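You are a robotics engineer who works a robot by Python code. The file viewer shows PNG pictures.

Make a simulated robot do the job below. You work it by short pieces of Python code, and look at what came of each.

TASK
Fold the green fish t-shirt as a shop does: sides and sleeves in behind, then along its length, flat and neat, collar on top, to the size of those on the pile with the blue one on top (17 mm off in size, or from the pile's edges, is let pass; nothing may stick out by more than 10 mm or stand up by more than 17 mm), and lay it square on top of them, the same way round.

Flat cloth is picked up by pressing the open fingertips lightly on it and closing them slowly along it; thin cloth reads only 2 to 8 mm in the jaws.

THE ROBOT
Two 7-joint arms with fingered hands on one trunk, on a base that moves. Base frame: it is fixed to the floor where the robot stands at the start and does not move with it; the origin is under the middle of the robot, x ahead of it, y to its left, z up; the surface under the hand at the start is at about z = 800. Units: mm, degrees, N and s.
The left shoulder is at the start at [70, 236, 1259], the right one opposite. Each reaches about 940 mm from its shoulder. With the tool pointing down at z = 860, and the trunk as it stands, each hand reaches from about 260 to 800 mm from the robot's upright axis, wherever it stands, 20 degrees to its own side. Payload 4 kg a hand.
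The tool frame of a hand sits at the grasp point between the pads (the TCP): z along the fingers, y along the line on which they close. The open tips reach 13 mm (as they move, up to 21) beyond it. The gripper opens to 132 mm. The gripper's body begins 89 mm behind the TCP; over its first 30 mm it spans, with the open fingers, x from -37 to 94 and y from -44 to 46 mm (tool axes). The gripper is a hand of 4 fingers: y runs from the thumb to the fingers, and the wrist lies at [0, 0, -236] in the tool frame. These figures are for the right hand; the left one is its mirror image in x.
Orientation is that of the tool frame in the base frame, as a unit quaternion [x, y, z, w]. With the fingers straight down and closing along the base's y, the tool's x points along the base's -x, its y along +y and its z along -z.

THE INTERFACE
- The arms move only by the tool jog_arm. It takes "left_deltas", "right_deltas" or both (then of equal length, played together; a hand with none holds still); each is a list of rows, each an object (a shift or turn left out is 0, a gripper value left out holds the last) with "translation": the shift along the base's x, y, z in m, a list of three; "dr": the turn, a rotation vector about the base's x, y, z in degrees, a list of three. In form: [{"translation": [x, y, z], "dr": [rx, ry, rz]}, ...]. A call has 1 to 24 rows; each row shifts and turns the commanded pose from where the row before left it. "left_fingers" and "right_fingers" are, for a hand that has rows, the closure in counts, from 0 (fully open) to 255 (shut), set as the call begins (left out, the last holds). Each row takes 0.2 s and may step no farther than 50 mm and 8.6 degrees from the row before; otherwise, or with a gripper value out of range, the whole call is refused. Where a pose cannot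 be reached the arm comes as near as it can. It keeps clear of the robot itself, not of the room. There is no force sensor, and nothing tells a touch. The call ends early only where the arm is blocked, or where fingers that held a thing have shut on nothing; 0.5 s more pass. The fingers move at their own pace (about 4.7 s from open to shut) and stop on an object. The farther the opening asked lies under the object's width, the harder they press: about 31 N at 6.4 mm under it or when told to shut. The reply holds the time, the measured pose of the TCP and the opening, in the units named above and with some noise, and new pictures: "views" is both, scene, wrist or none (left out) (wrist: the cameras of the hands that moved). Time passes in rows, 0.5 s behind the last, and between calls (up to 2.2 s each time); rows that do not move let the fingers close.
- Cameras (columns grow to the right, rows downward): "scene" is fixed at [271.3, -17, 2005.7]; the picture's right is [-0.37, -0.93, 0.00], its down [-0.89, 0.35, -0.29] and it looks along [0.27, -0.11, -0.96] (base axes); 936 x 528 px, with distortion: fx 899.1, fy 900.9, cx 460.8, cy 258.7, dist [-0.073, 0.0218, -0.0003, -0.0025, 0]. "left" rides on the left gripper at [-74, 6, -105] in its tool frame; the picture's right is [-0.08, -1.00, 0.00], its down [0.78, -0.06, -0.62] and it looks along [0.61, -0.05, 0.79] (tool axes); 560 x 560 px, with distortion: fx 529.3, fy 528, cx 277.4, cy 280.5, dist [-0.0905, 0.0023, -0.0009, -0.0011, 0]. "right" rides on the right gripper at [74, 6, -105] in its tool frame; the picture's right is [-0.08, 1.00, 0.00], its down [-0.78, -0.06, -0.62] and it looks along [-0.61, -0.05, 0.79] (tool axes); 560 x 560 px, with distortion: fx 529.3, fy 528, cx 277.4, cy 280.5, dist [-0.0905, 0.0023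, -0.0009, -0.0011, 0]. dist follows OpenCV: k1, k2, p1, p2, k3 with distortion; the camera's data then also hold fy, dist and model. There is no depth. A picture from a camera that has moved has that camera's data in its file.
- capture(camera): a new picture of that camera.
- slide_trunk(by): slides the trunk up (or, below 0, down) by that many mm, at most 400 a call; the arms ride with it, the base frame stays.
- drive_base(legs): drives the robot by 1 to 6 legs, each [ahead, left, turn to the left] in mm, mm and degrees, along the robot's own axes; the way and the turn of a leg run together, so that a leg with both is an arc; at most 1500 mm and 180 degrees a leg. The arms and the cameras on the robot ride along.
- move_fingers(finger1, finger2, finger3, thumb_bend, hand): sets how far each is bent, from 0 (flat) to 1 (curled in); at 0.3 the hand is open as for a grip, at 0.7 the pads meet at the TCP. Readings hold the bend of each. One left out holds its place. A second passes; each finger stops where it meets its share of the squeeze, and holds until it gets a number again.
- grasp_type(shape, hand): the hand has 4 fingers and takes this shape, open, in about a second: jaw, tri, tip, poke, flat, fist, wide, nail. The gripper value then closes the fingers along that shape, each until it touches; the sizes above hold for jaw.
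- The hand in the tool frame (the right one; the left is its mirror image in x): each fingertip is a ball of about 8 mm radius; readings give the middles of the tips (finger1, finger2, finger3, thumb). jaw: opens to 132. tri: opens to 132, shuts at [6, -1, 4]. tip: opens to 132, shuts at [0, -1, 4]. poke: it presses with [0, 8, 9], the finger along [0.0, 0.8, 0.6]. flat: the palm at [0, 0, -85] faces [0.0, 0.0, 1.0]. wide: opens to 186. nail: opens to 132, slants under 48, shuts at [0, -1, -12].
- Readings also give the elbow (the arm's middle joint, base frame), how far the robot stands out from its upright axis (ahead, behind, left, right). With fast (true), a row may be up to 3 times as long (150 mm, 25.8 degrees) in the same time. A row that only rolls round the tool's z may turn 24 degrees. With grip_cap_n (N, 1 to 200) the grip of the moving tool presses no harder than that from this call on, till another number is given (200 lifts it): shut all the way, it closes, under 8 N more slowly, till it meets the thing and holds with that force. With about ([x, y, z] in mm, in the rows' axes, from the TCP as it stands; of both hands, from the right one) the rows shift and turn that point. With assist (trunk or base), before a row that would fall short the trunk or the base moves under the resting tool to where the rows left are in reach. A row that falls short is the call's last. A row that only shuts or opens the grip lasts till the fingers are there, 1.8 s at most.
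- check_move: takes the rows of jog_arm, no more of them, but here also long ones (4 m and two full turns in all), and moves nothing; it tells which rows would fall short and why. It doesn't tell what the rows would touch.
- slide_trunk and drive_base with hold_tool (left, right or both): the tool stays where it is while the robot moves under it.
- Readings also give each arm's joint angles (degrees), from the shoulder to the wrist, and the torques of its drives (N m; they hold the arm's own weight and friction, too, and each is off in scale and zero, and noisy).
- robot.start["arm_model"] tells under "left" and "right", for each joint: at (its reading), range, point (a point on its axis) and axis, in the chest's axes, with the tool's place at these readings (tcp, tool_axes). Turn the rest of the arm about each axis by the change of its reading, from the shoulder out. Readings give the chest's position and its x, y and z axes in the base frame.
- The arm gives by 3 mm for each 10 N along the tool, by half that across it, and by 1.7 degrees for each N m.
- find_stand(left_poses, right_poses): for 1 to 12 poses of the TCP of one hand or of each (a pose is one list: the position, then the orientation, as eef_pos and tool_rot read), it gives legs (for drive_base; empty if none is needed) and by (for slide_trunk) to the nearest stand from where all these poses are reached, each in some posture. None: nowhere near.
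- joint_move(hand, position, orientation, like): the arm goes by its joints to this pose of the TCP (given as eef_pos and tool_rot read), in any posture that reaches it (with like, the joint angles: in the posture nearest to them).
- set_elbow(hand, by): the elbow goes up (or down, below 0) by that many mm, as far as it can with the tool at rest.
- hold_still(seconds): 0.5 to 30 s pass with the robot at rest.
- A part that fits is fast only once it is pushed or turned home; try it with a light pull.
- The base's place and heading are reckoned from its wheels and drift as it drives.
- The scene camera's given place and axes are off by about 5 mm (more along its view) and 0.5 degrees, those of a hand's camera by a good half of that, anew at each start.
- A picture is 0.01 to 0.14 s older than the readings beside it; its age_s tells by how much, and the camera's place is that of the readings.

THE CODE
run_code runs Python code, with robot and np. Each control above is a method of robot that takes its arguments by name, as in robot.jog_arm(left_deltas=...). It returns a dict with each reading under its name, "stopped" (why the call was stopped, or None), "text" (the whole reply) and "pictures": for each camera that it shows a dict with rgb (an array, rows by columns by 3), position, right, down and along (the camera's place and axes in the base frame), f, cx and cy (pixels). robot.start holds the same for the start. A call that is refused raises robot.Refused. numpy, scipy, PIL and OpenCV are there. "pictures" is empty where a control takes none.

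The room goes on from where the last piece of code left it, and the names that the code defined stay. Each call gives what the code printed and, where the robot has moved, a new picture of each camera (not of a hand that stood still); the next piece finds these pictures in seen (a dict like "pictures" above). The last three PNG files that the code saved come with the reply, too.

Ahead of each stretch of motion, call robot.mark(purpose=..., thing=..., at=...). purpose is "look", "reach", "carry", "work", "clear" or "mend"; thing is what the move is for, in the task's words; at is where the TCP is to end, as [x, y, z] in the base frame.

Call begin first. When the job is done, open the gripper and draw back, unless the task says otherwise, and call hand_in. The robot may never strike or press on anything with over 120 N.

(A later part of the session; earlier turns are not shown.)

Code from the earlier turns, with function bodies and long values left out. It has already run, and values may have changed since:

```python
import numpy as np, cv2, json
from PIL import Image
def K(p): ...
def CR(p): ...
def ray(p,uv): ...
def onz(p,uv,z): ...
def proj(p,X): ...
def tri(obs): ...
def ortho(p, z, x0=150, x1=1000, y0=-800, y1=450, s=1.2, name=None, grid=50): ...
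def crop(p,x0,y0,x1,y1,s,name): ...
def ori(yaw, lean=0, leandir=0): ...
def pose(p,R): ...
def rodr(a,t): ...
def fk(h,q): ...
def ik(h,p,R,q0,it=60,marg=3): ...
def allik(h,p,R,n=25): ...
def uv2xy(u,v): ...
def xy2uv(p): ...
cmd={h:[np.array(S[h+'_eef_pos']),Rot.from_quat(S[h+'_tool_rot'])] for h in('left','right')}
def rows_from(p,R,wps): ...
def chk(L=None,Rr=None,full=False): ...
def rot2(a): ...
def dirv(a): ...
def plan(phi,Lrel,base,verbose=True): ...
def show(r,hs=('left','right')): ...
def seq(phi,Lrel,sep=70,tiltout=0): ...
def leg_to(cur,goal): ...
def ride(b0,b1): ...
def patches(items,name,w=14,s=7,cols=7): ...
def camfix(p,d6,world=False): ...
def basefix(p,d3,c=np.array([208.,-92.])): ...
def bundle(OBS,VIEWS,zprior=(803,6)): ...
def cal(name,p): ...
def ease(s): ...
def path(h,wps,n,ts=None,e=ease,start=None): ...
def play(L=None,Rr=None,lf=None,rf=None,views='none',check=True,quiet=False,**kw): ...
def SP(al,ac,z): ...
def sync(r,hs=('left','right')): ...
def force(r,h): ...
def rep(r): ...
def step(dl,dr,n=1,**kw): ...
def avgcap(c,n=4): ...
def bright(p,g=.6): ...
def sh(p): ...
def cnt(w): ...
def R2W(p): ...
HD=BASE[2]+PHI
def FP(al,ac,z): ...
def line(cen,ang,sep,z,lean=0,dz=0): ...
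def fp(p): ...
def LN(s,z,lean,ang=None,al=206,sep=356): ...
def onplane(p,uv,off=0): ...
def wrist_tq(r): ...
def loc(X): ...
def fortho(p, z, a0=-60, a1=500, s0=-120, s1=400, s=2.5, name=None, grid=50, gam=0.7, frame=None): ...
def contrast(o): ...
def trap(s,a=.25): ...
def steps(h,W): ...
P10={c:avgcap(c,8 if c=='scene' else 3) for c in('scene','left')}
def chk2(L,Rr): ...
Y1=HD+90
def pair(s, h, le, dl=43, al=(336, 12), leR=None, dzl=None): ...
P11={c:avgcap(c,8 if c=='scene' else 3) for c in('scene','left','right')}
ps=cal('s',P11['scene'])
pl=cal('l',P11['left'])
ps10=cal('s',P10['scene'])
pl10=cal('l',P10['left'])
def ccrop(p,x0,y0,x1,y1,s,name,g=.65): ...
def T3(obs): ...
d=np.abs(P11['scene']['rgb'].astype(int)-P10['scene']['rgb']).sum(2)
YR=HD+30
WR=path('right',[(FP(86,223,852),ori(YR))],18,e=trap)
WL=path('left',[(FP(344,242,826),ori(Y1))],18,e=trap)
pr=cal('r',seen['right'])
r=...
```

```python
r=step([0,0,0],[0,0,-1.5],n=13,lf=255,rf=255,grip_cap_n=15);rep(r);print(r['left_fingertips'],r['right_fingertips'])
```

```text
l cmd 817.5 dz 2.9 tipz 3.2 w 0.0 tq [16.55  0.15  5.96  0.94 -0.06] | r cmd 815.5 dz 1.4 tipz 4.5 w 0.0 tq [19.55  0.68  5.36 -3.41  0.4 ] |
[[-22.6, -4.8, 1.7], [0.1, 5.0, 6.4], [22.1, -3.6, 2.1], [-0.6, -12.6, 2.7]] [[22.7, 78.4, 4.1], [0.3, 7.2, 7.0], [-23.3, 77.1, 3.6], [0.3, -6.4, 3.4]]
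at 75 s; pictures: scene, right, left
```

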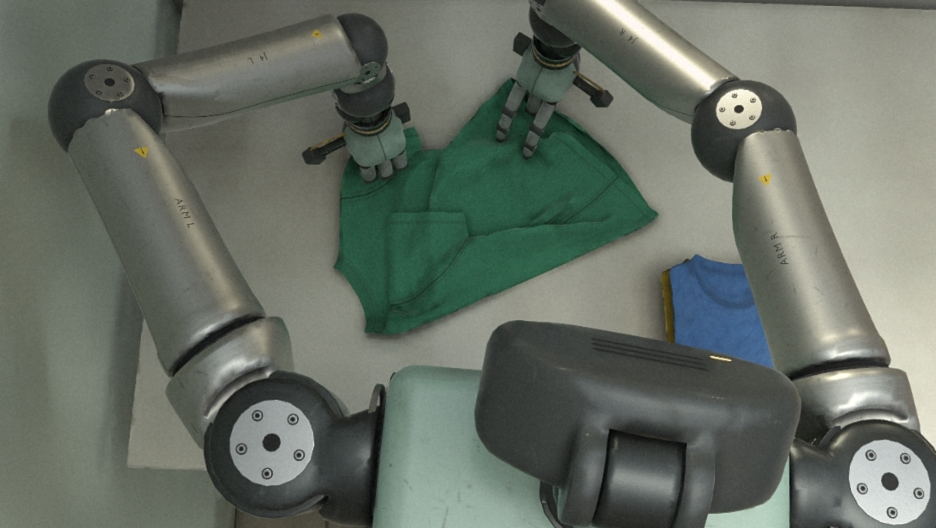

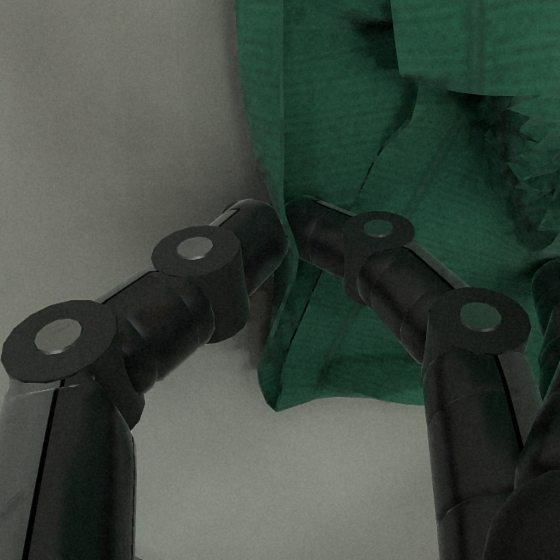

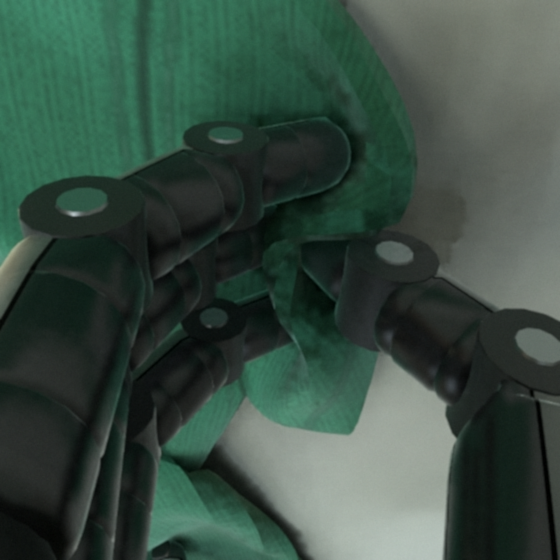

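```python
ts=[0,.35,1]
WL=path('left',[(FP(342,222,900),ori(Y1)),(FP(337,130,1062),ori(Y1,-5,HD))],23,ts,e=lambda s:trap(s,.15))
WR=path('right',[(FP(62,208,890),ori(HD+75)),(FP(22,130,1045),ori(HD+178))],23,ts,e=lambda s:trap(s,.15))
print(steps('left',WL),steps('right',WR))
robot.mark(purpose='mend',thing='green fish t-shirt',at=FP(336,-130,1270).tolist())
r=play(WL,WR);print(r['left_fingertips'],r['right_fingertips'])
```

```text
(16, np.float64(0.6)) (15, np.float64(8.6))
t 80.5 stopped None base [208.3, -91.6, -25.7] chest [212.9, -92.6, 1258.7]
  left [663.9, -108.3, 1062.3] dcmd [-1.  -0.2  0.3] [ 0.4 -0.  -0.3] w 0.0 q [130.7, 40.6, -117.7, 125.0, -71.6, 29.3, 21.1] elbow uv [544. 419.] 1431.9
  right [688.6, -421.9, 1044.5] dcmd [ 0.1  0.3 -0.5] [-0.   0.2 -0.2] w 0.0 q [125.9, 12.0, -129.2, 89.5, -59.7, 35.2, -133.0] elbow uv [ 572. -307.] 1444.8
[[-23.8, -6.3, 1.9], [0.1, 7.4, 6.3], [24.1, -4.3, 1.9], [0.4, -11.3, 2.6]] [[22.7, 78.4, 4.1], [0.0, 7.2, 6.6], [-23.3, 77.1, 3.6], [0.5, -5.4, 2.4]]
at 81 s; pictures: scene, right, left
```

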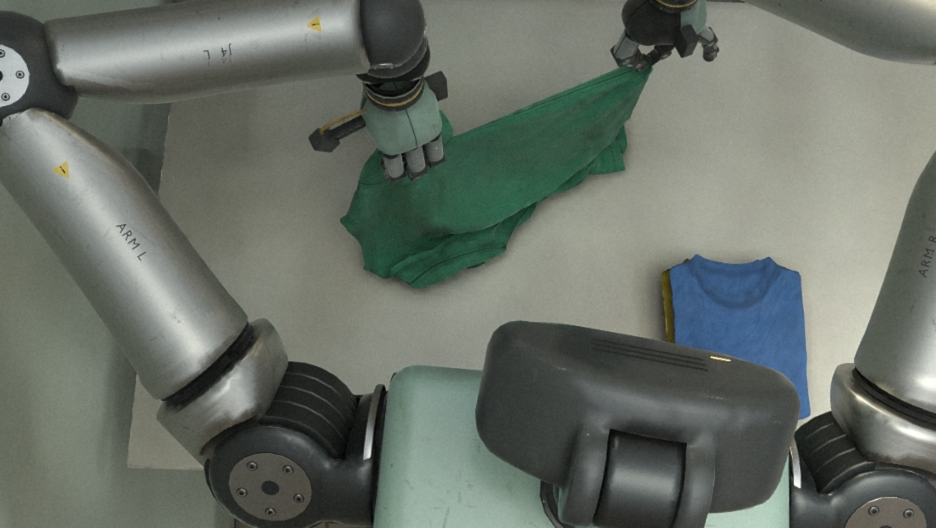

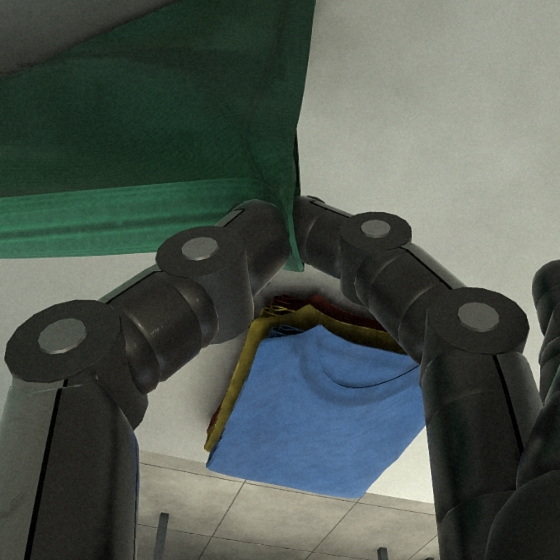

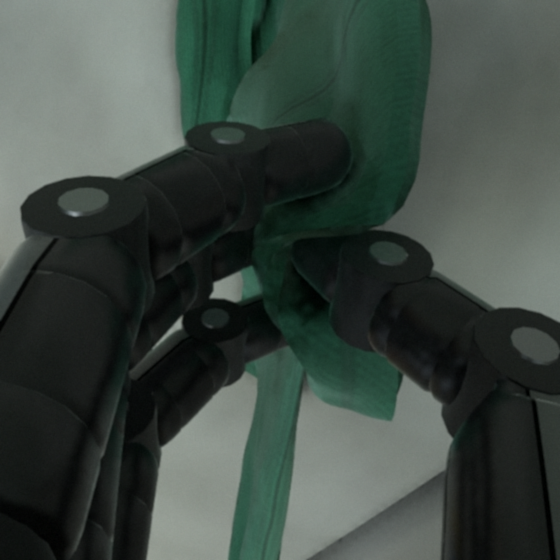

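```python
P12={c:avgcap(c,4) for c in('right',)}
YR=HD+178
def pr2(s,h,le,ler,al=(337,18),dl=17): return (FP(al[0],s,818+h+dl),ori(Y1,le,HD)),(FP(al[1],s,818+h),ori(YR,ler,HD))
a=pr2(20,385,-18,-8);b=pr2(-125,440,-32,-15)
ts=[0,.55,1]
WL=path('left',[a[0],b[0]],18,ts);WR=path('right',[a[1],b[1]],18,ts);print(steps('left',WL),steps('right',WR))
c=pr2(100,215,-8,0);d=pr2(300,40,12,18)
print(chk2([a[0],b[0],c[0],d[0]],[a[1],b[1],c[1],d[1]]))
r=play(WL,WR);print(r['left_fingertips'],r['right_fingertips'])
```

```text
(27, np.float64(2.3)) (27, np.float64(1.2))
every row is in reach
t 85.8 stopped None base [208.3, -91.6, -25.7] chest [211.2, -92.4, 1258.8]
  left [409.7, -127.8, 1275.1] dcmd [-0.9 -0.6  0.1] [ 0.3  0.  -0.3] w 0.0 q [133.5, 43.3, -79.6, 131.7, -47.5, 73.1, 74.3] elbow uv [516. 432.] 1451.2
  right [434.5, -445.5, 1258.5] dcmd [-0.  -0.2  0.5] [ 0.3 -0.3 -0. ] w 0.0 q [169.6, 20.9, -140.0, 114.8, -78.7, 70.1, -151.3] elbow uv [ 362. -354.] 1580.9
[[-23.8, -6.3, 1.9], [0.6, 7.7, 7.0], [24.1, -4.3, 1.9], [-0.5, -10.4, 3.7]] [[22.7, 78.4, 4.1], [0.0, 7.2, 6.6], [-23.3, 77.1, 3.6], [0.5, -5.4, 2.4]]
at 86 s; pictures: scene, right, left
```

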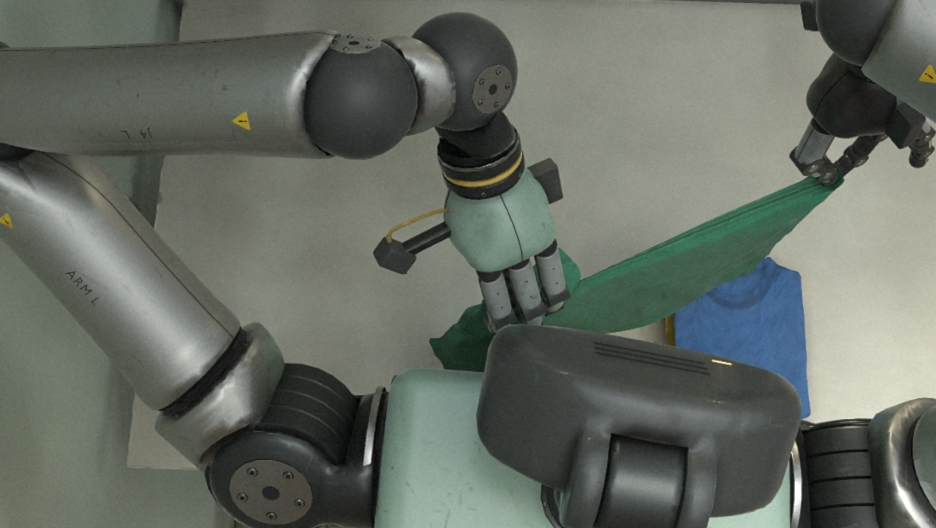

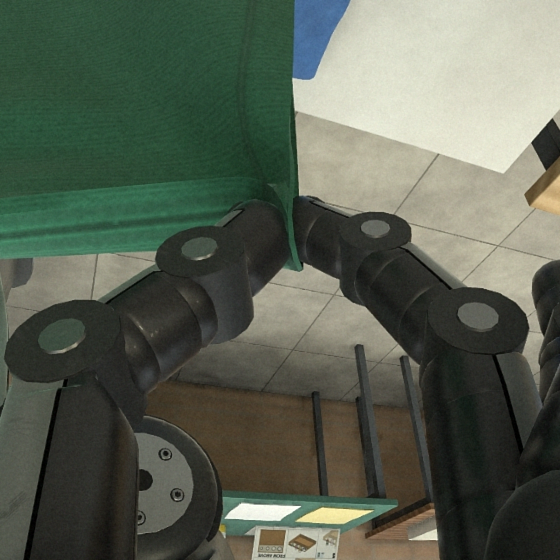

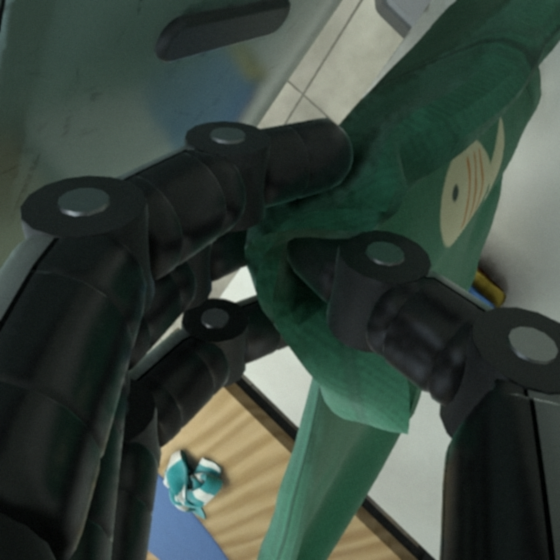

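```python
def pr3(s,h,le,ler,dl,ds,al=(337,18)): return (FP(al[0],s+ds,818+h+dl),ori(Y1,le,HD)),(FP(al[1],s,818+h),ori(YR,ler,HD))
K_=[pr3(-25,333,-22,-9,17,0),pr3(110,195,-8,2,17,2),pr3(230,90,4,13,14,8),pr3(318,40,10,22,10,15)]
ts=[0,.245,.57,.835,1]
e_=lambda s:trap(s,.15)
WL=path('left',[k[0] for k in K_],24,ts,e_);WR=path('right',[k[1] for k in K_],24,ts,e_);print(steps('left',WL),steps('right',WR))
robot.mark(purpose='mend',thing='green fish t-shirt',at=K_[-1][0][0].tolist())
r=play(WL,WR);print(r['left_fingertips'],r['right_fingertips'])
```

```text
(32, np.float64(2.3)) (30, np.float64(2.6))
t 92.9 stopped None base [208.3, -91.6, -25.7] chest [214.1, -92.6, 1257.9]
  left [866.1, -92.9, 868.0] dcmd [-1.2  0.  -0. ] [ 0.2 -0.1 -0.2] w 0.0 q [101.8, 38.2, -123.3, 93.0, -62.5, -2.5, -6.3] elbow uv [607. 405.] 1300.1
  right [877.2, -411.4, 857.8] dcmd [ 0.9  0.7 -0.2] [ 0.4 -0.2  0.2] w 0.0 q [94.0, 0.4, -128.9, 53.7, -38.9, 13.4, -142.3] elbow uv [ 633. -241.] 1263.1
[[-23.8, -6.3, 1.9], [0.6, 7.7, 7.0], [24.1, -4.3, 1.9], [-0.5, -10.4, 3.7]] [[22.7, 78.4, 4.1], [0.0, 7.2, 6.6], [-23.3, 77.1, 3.6], [0.5, -5.4, 2.4]]
at 93 s; pictures: scene, right, left
```

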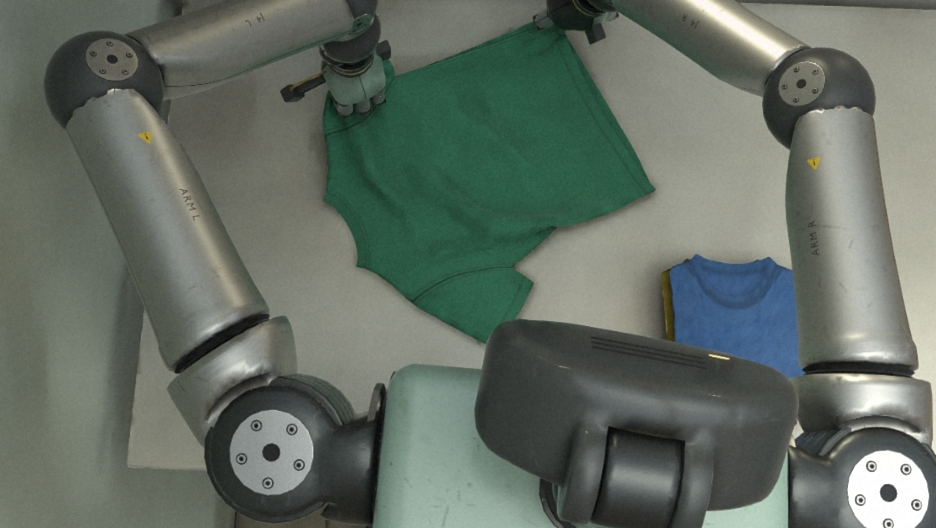

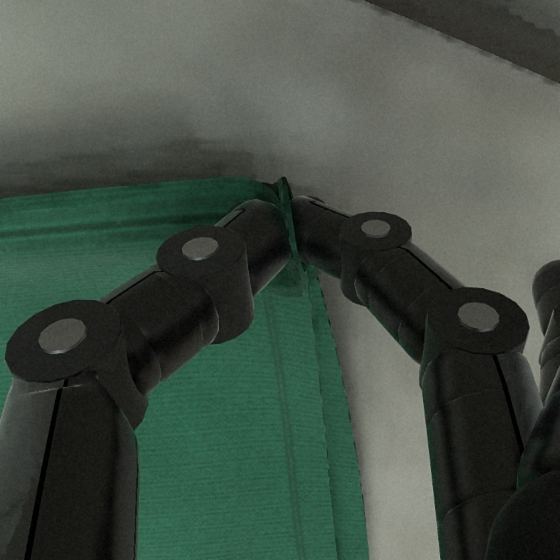

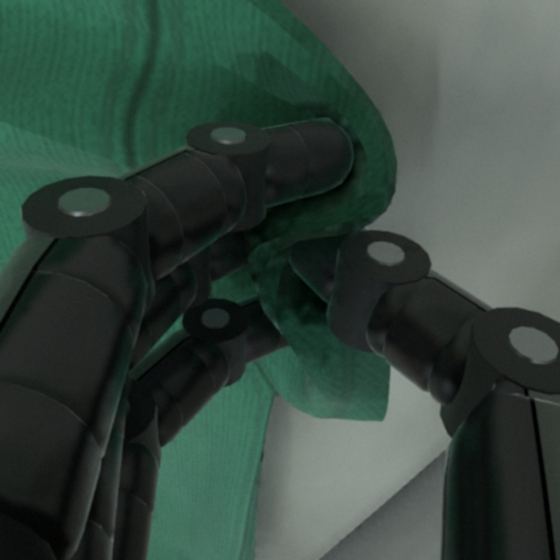

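```python
P13={c:avgcap(c,8 if c=='scene' else 3) for c in('scene','left','right')}
ps=cal('s',P13['scene'])
Image.fromarray(contrast(fortho(ps,806,s0=-130,s1=400,s=2.6))).save('a.png')
```

```text
at 93 s; pictures: a.png
```

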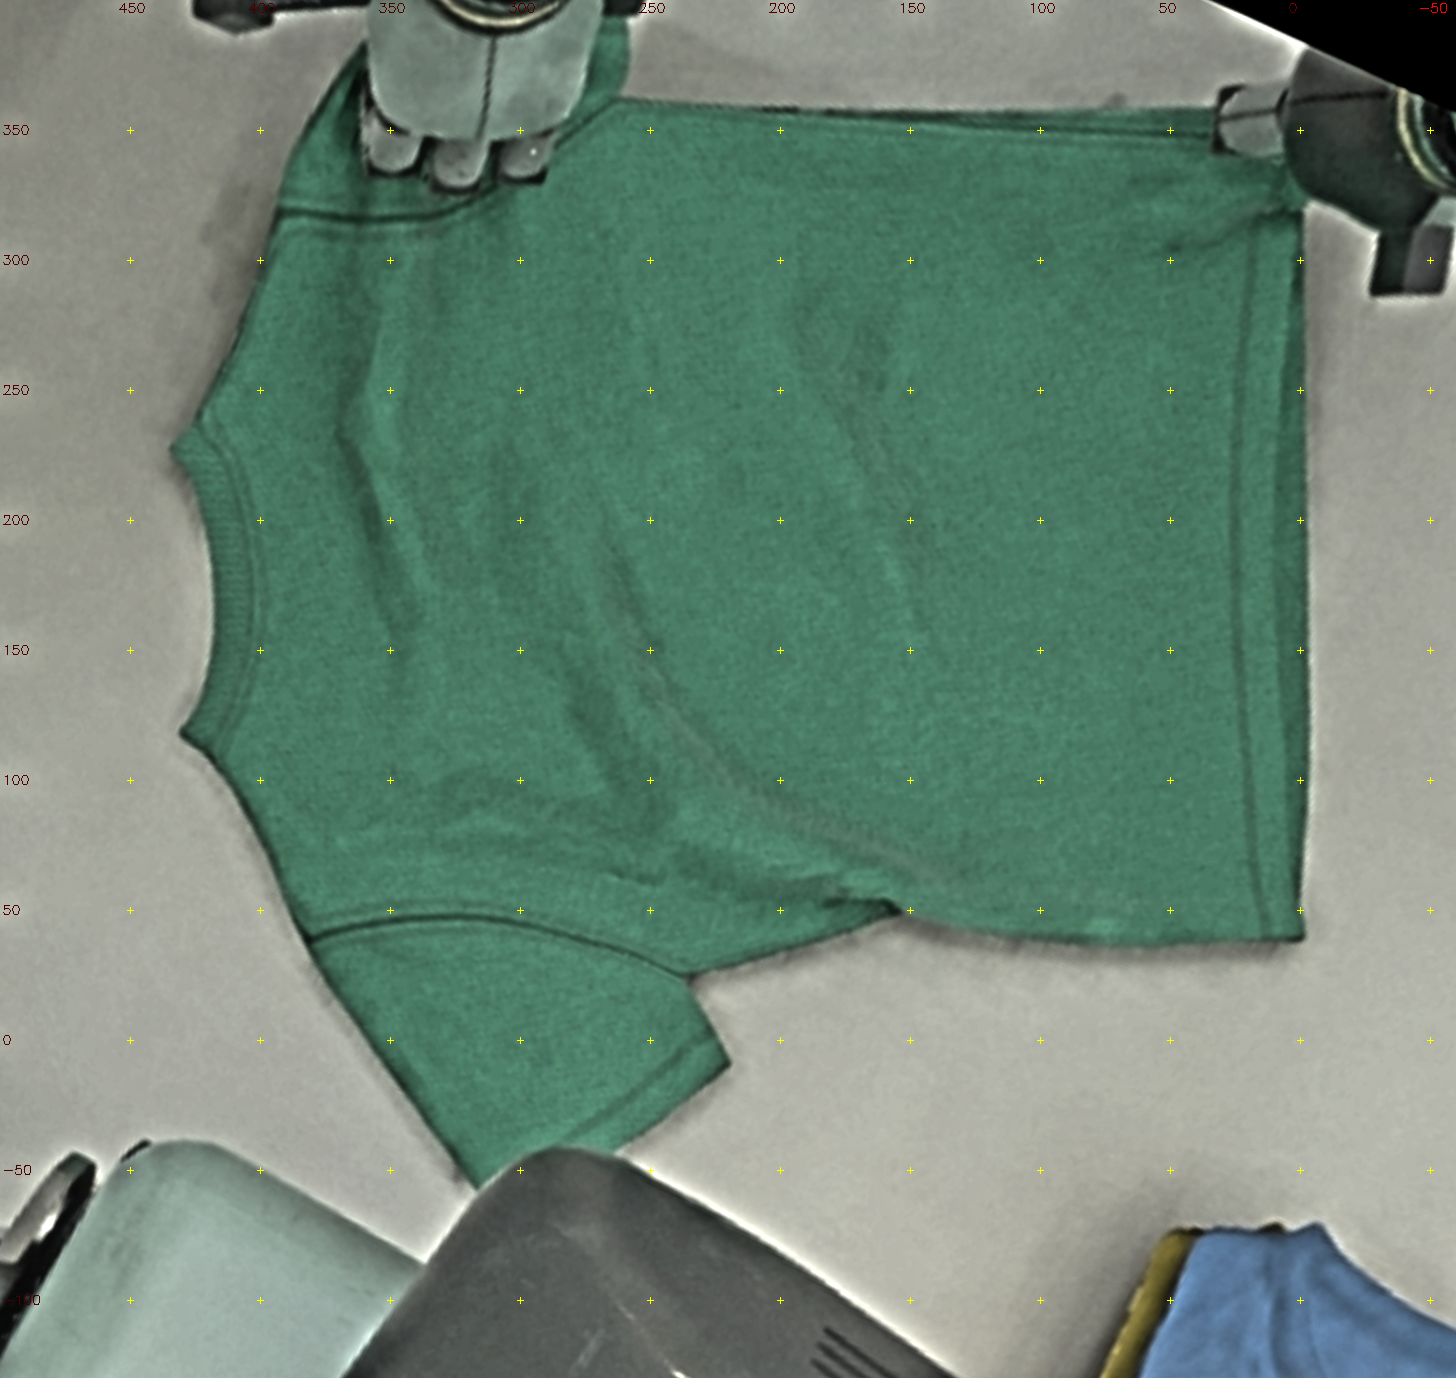

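```python
K_=pr3(326,36,12,22,8,48,al=(346,21))
r=play(path('left',[K_[0]],5),path('right',[K_[1]],5));print(r['left_fingertips'],r['right_fingertips'])
P14={c:avgcap(c,8) for c in('scene',)};ps=cal('s',P14['scene'])
Image.fromarray(contrast(fortho(ps,806,s0=-80,s1=420,s=2.6))).save('a.png')
```

```text
t 95.0 stopped None base [208.3, -91.6, -25.7] chest [214.3, -92.6, 1258.2]
  left [907.1, -80.8, 861.6] dcmd [-0.4  0.1 -0.4] [-0.   0.2 -0.2] w 0.0 q [98.4, 38.8, -120.6, 85.2, -62.4, -3.1, -13.6] elbow uv [607. 407.] 1284.9
  right [884.5, -408.8, 854.4] dcmd [ 0.5 -0.3  0.4] [ 0.3 -0.2  0.2] w 0.0 q [92.9, -1.4, -129.5, 50.2, -38.8, 14.7, -142.7] elbow uv [ 633. -230.] 1256.1
[[-23.8, -6.3, 1.9], [0.6, 7.7, 7.0], [24.1, -4.3, 1.9], [-0.5, -10.4, 3.7]] [[22.7, 78.4, 4.1], [0.0, 7.2, 6.6], [-23.3, 77.1, 3.6], [0.5, -5.4, 2.4]]
at 95 s; pictures: scene, right, left, a.png
```

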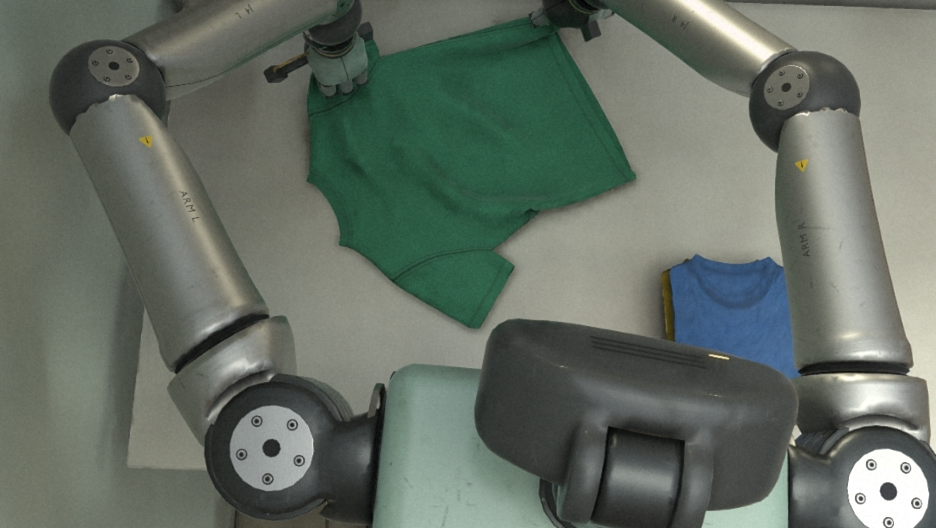

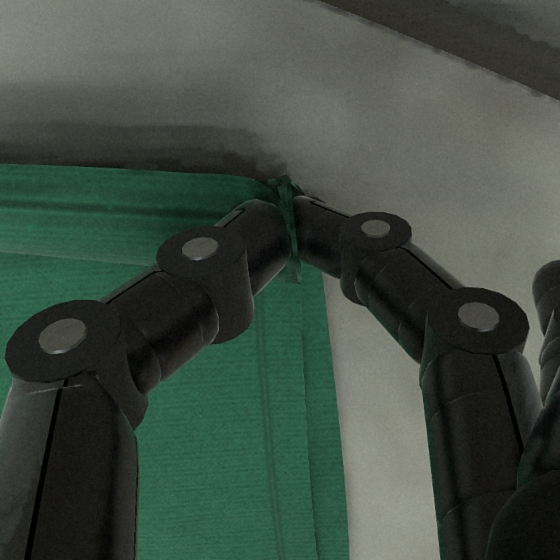

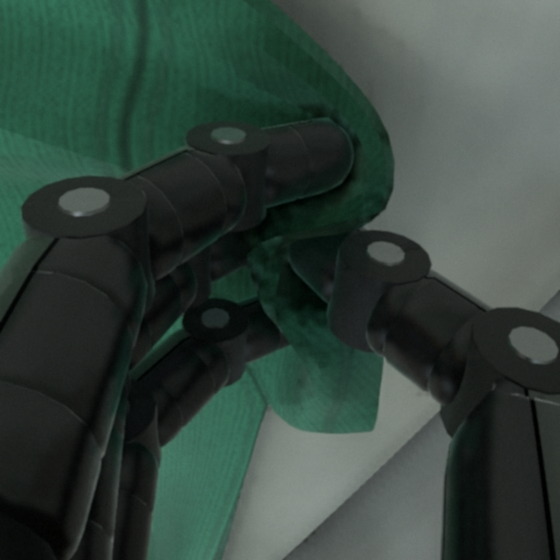

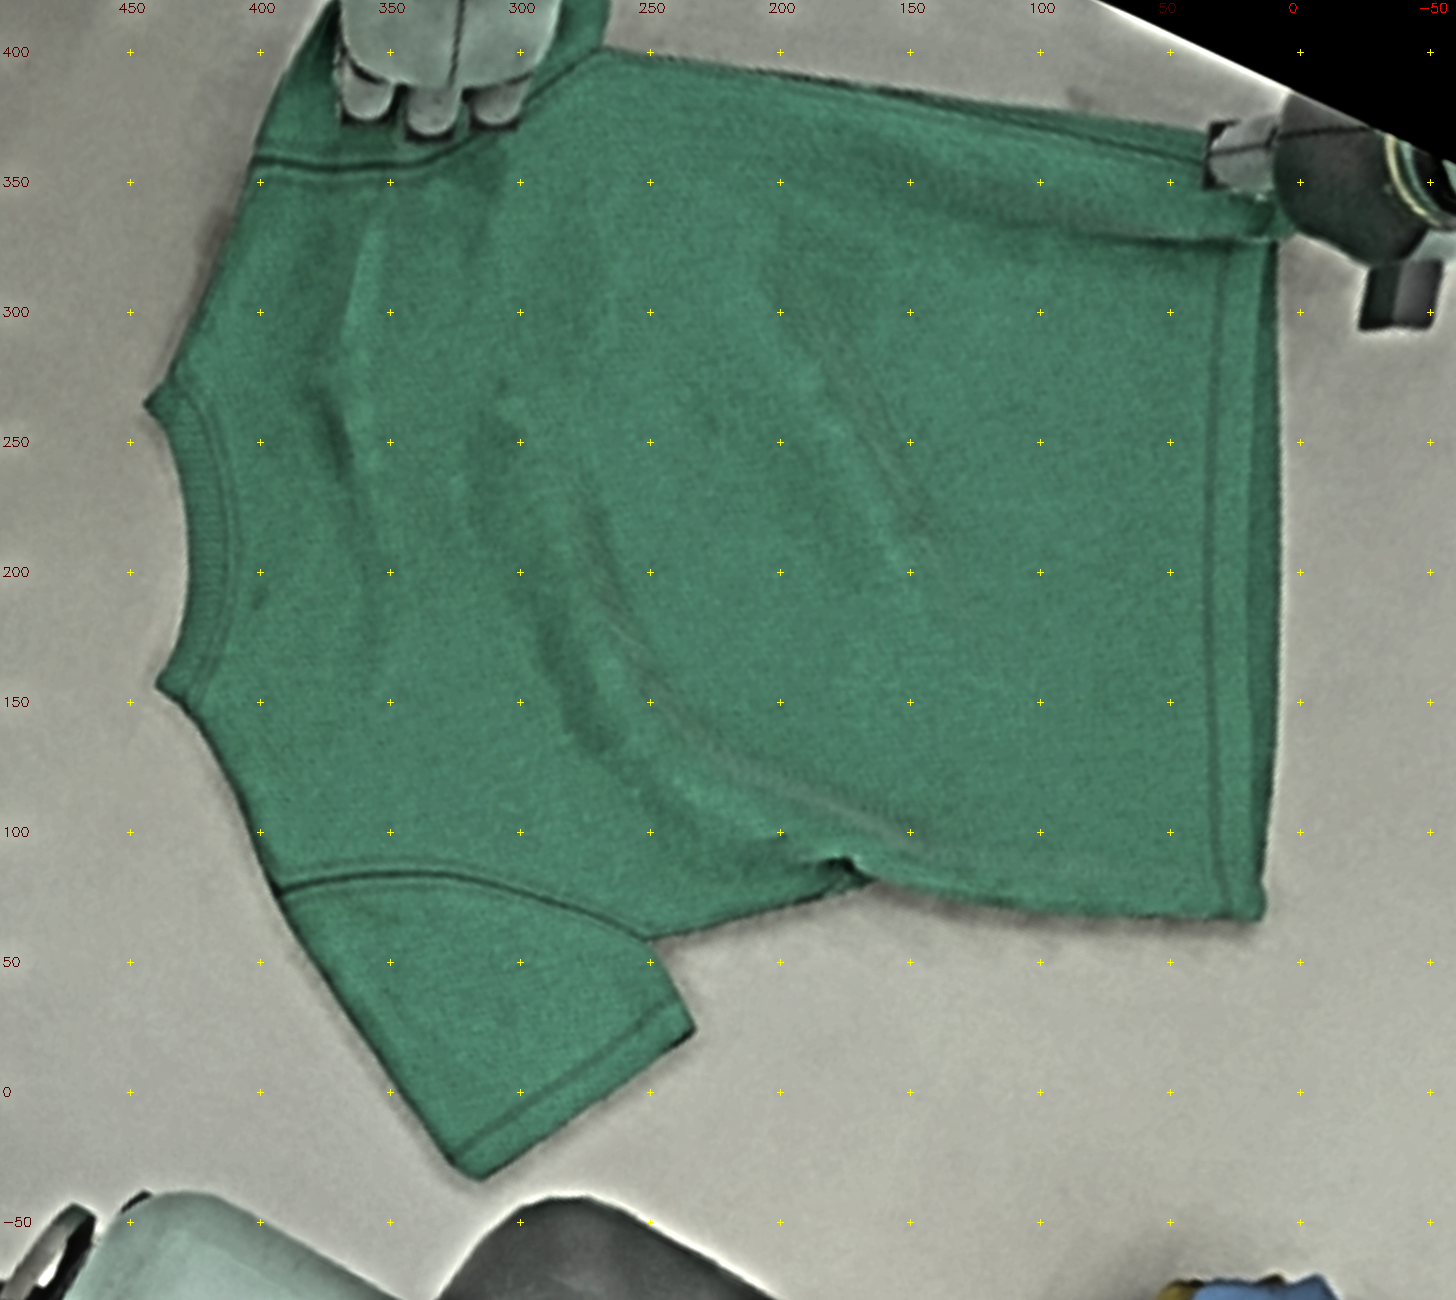

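```python
ts=[0,.25,.47,.73,1]
KL=[(FP(346,338,888),ori(Y1,14,HD)),(FP(345,302,898),ori(Y1,16,HD)),(FP(344,262,874),ori(Y1,18,HD)),(FP(343,224,838),ori(Y1,20,HD))]
KR=[(FP(21,324,873),ori(YR,21,HD)),(FP(21,311,884),ori(YR,19,HD)),(FP(21,280,864),ori(YR,16,HD)),(FP(21,247,832),ori(YR,12,HD))]
WL=path('left',KL,13,ts);WR=path('right',KR,13,ts);print(steps('left',WL),steps('right',WR))
robot.mark(purpose='work',thing='green fish t-shirt',at=KL[-1][0].tolist())
r=play(WL,WR);print(r['left_fingertips'],r['right_fingertips'])
def look(name='a.png',z=808,n=8,**kw):
    global ps
    ps=cal('s',avgcap('scene',n));a=dict(s0=-80,s1=420,s=2.6);a.update(kw)
    Image.fromarray(contrast(fortho(ps,z,**a))).save(name)
look()
```

```text
(21, np.float64(1.0)) (18, np.float64(1.3))
t 98.2 stopped None base [208.3, -91.6, -25.7] chest [213.6, -92.8, 1257.7]
  left [756.9, -94.2, 837.4] dcmd [-1.3  0.9 -0.6] [0.  0.3 0.2] w 0.0 q [96.0, 37.5, -121.9, 116.8, -68.5, -27.1, 17.9] elbow uv [612. 401.] 1271.9
  right [805.0, -414.5, 832.4] dcmd [-0.2 -0.   0.4] [ 0.1 -0.2  0.1] w 0.0 q [95.6, 3.3, -129.8, 63.0, -45.3, 14.6, -140.2] elbow uv [ 633. -259.] 1272.1
[[-23.8, -6.3, 1.9], [0.6, 7.7, 7.0], [24.1, -4.3, 1.9], [-0.5, -10.4, 3.7]] [[22.7, 78.4, 4.1], [0.0, 7.2, 6.6], [-23.3, 77.1, 3.6], [0.5, -5.4, 2.4]]
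at 98 s; pictures: scene, right, left, a.png
```

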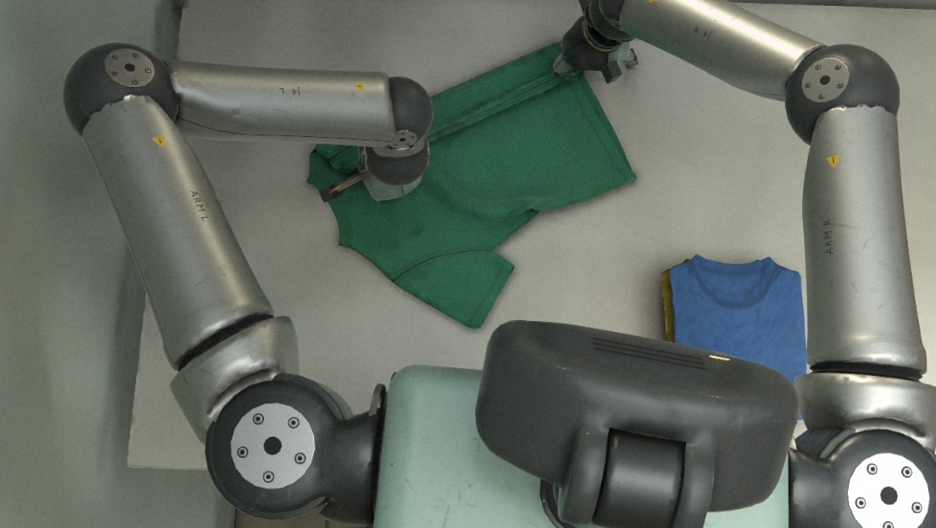

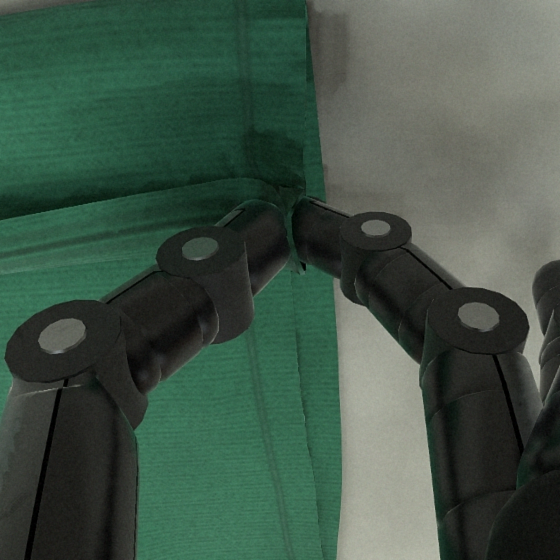

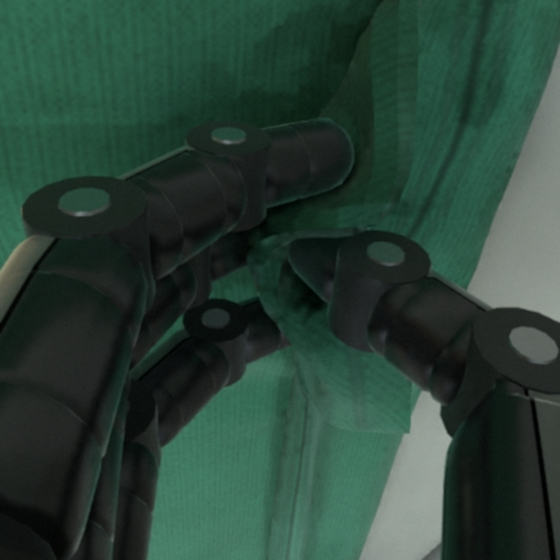

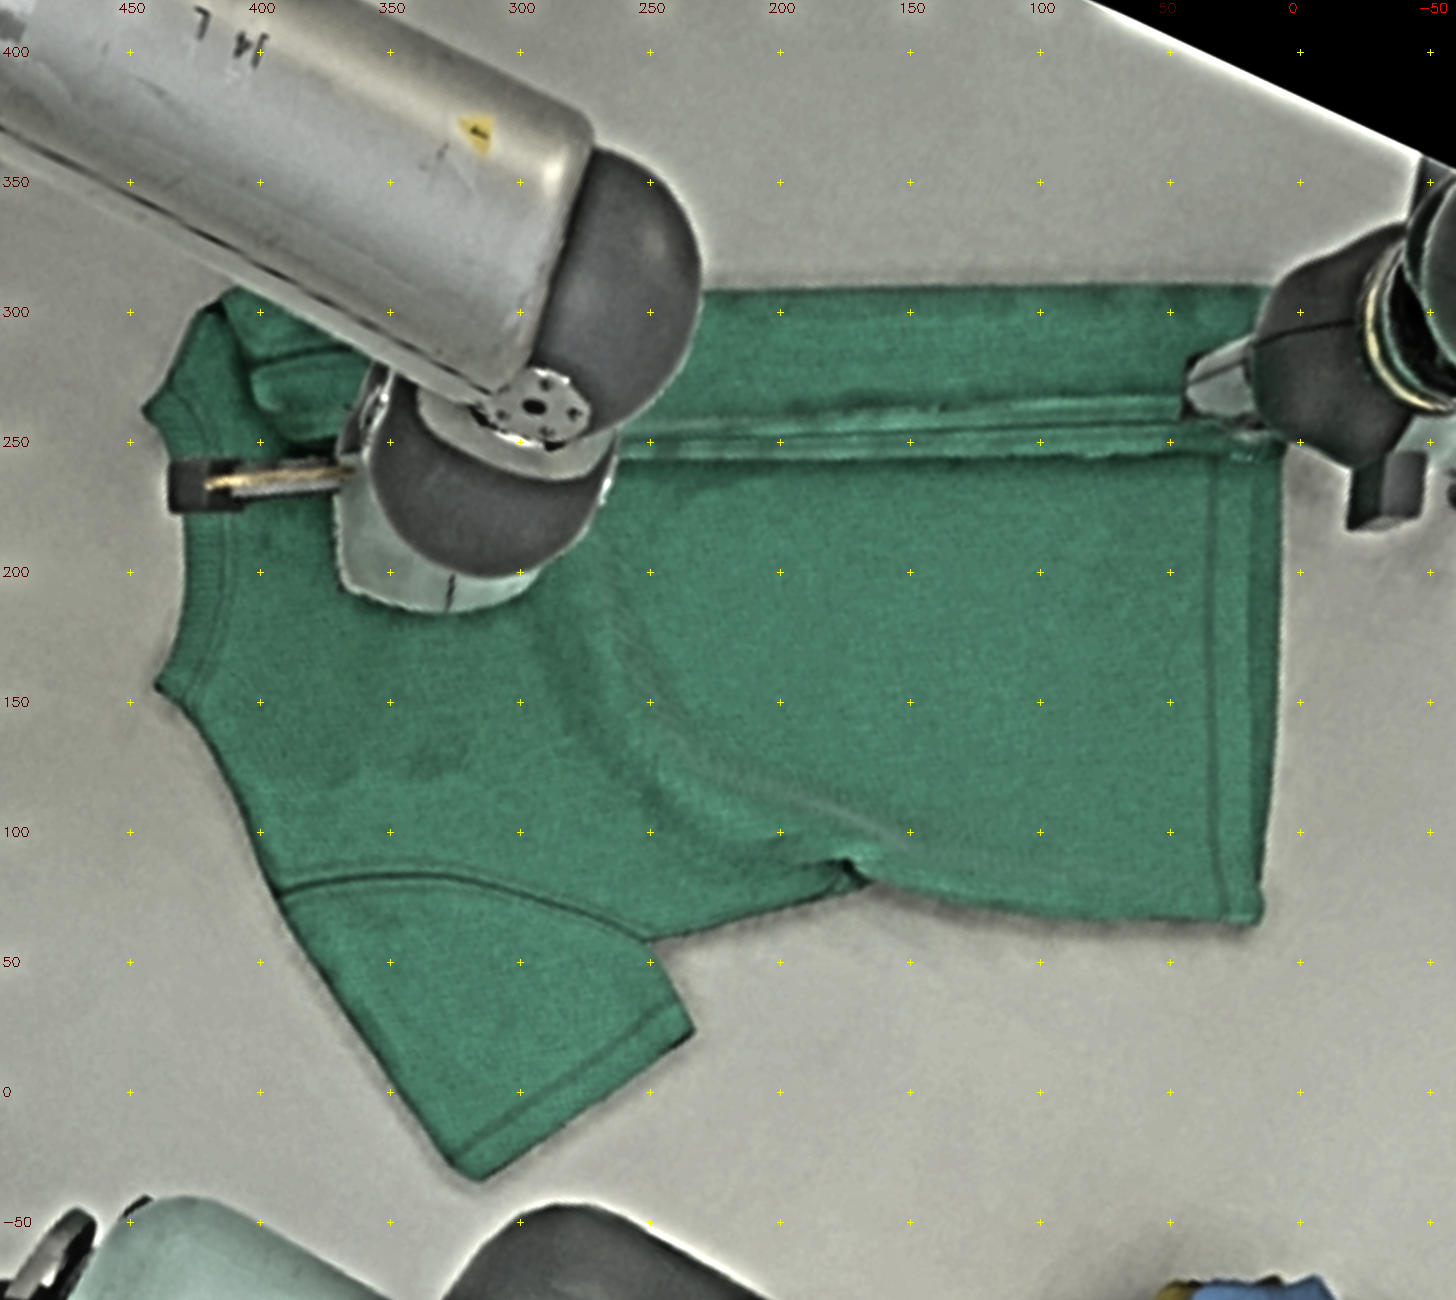

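```python
r=play(path('left',[(FP(343,213,836),ori(Y1,22,HD))],3),path('right',[(FP(21,229,827),ori(YR,10,HD))],3),quiet=True)
pl0,Rl0=cmd['left'];pr0,Rr0=cmd['right']
WL=[(pl0,Rl0)]*2+path('left',[(FP(343,203,837),Rl0),(FP(343,180,858),ori(Y1,15,HD)),(FP(335,110,935),ori(Y1,0,HD))],13,[0,.3,.58,1],trap)
WR=[(pr0,Rr0)]*4+path('right',[(FP(19,224,860),ori(YR,5,HD)),(FP(20,150,915),ori(YR-45))],11,[0,.35,1],trap)
print(steps('left',WL),steps('right',WR))
robot.mark(purpose='clear',thing='green fish t-shirt',at=WL[-1][0].tolist())
r=play(WL,WR,lf=cnt(50),rf=cnt(40));look()
```

```text
(26, np.float64(3.7)) (19, np.float64(11.1))
Traceback (most recent call last):
  File "code53", line 8, in <module>
    r=play(WL,WR,lf=cnt(50),rf=cnt(40));look()
  File "code15", line 21, in play
    r=robot.jog_arm(views=views,**a,**kw)
Refused: row 12 steps farther than a row can; nothing moved
at 100 s; pictures: scene, right, left
```

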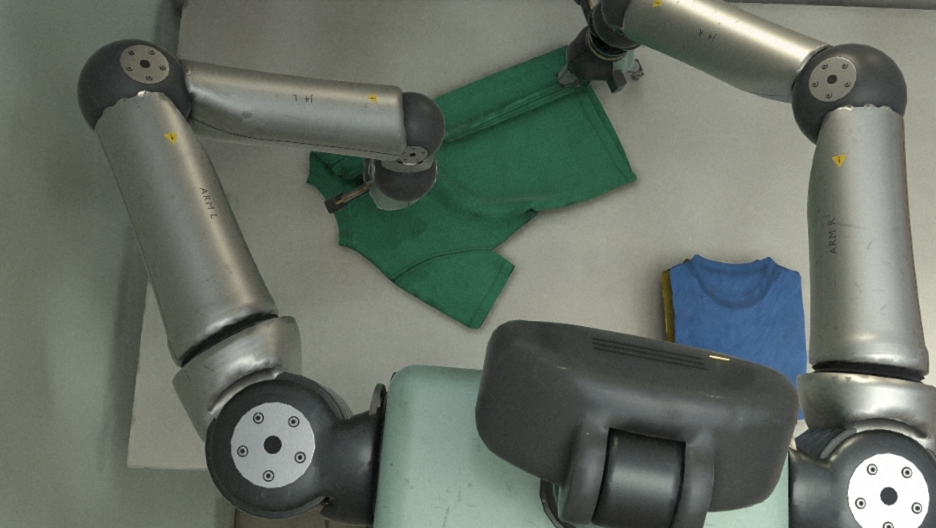

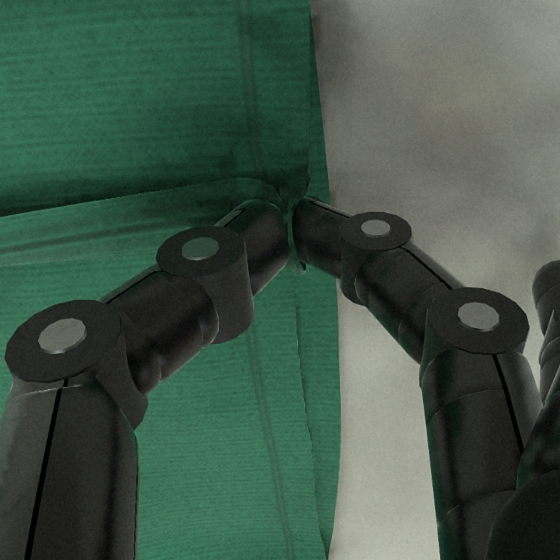

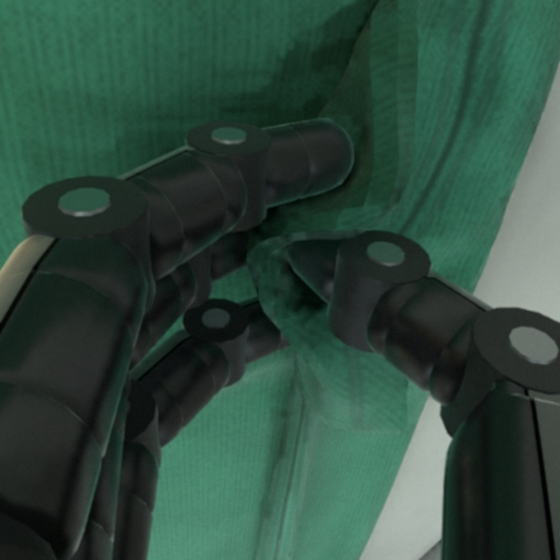

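```python
WL=[(pl0,Rl0)]*2+path('left',[(FP(343,200,836),ori(Y1,16,HD)),(FP(343,170,846),ori(Y1,8,HD)),(FP(335,100,935),ori(Y1,0,HD))],15,[0,.28,.55,1],trap)
WR=[(pr0,Rr0)]*4+path('right',[(FP(19,224,860),ori(YR-6,5,HD)),(FP(20,150,915),ori(YR-45))],13,[0,.35,1],trap)
print(steps('left',WL),steps('right',WR))
r=play(WL,WR,lf=cnt(50),rf=cnt(40));look()
```

```text
(24, np.float64(2.9)) (17, np.float64(7.5))
t 105.3 stopped None base [208.3, -91.6, -25.7] chest [213.3, -92.9, 1259.6]
  left [634.6, -112.3, 934.8] dcmd [-0.5  0.1 -0.2] [ 0.3 -0.2 -0.2] w 50.2 q [108.5, 38.3, -114.1, 131.1, -71.7, 2.5, 29.9] elbow uv [600. 404.] 1340.0
  right [708.1, -422.3, 915.8] dcmd [-0.5  0.4  0.8] [ 0.1 -0.  -0. ] w 41.6 q [102.4, 13.4, -116.9, 79.3, -68.3, 16.0, -96.9] elbow uv [ 621. -315.] 1319.9
at 105 s; pictures: scene, right, left, a.png
```

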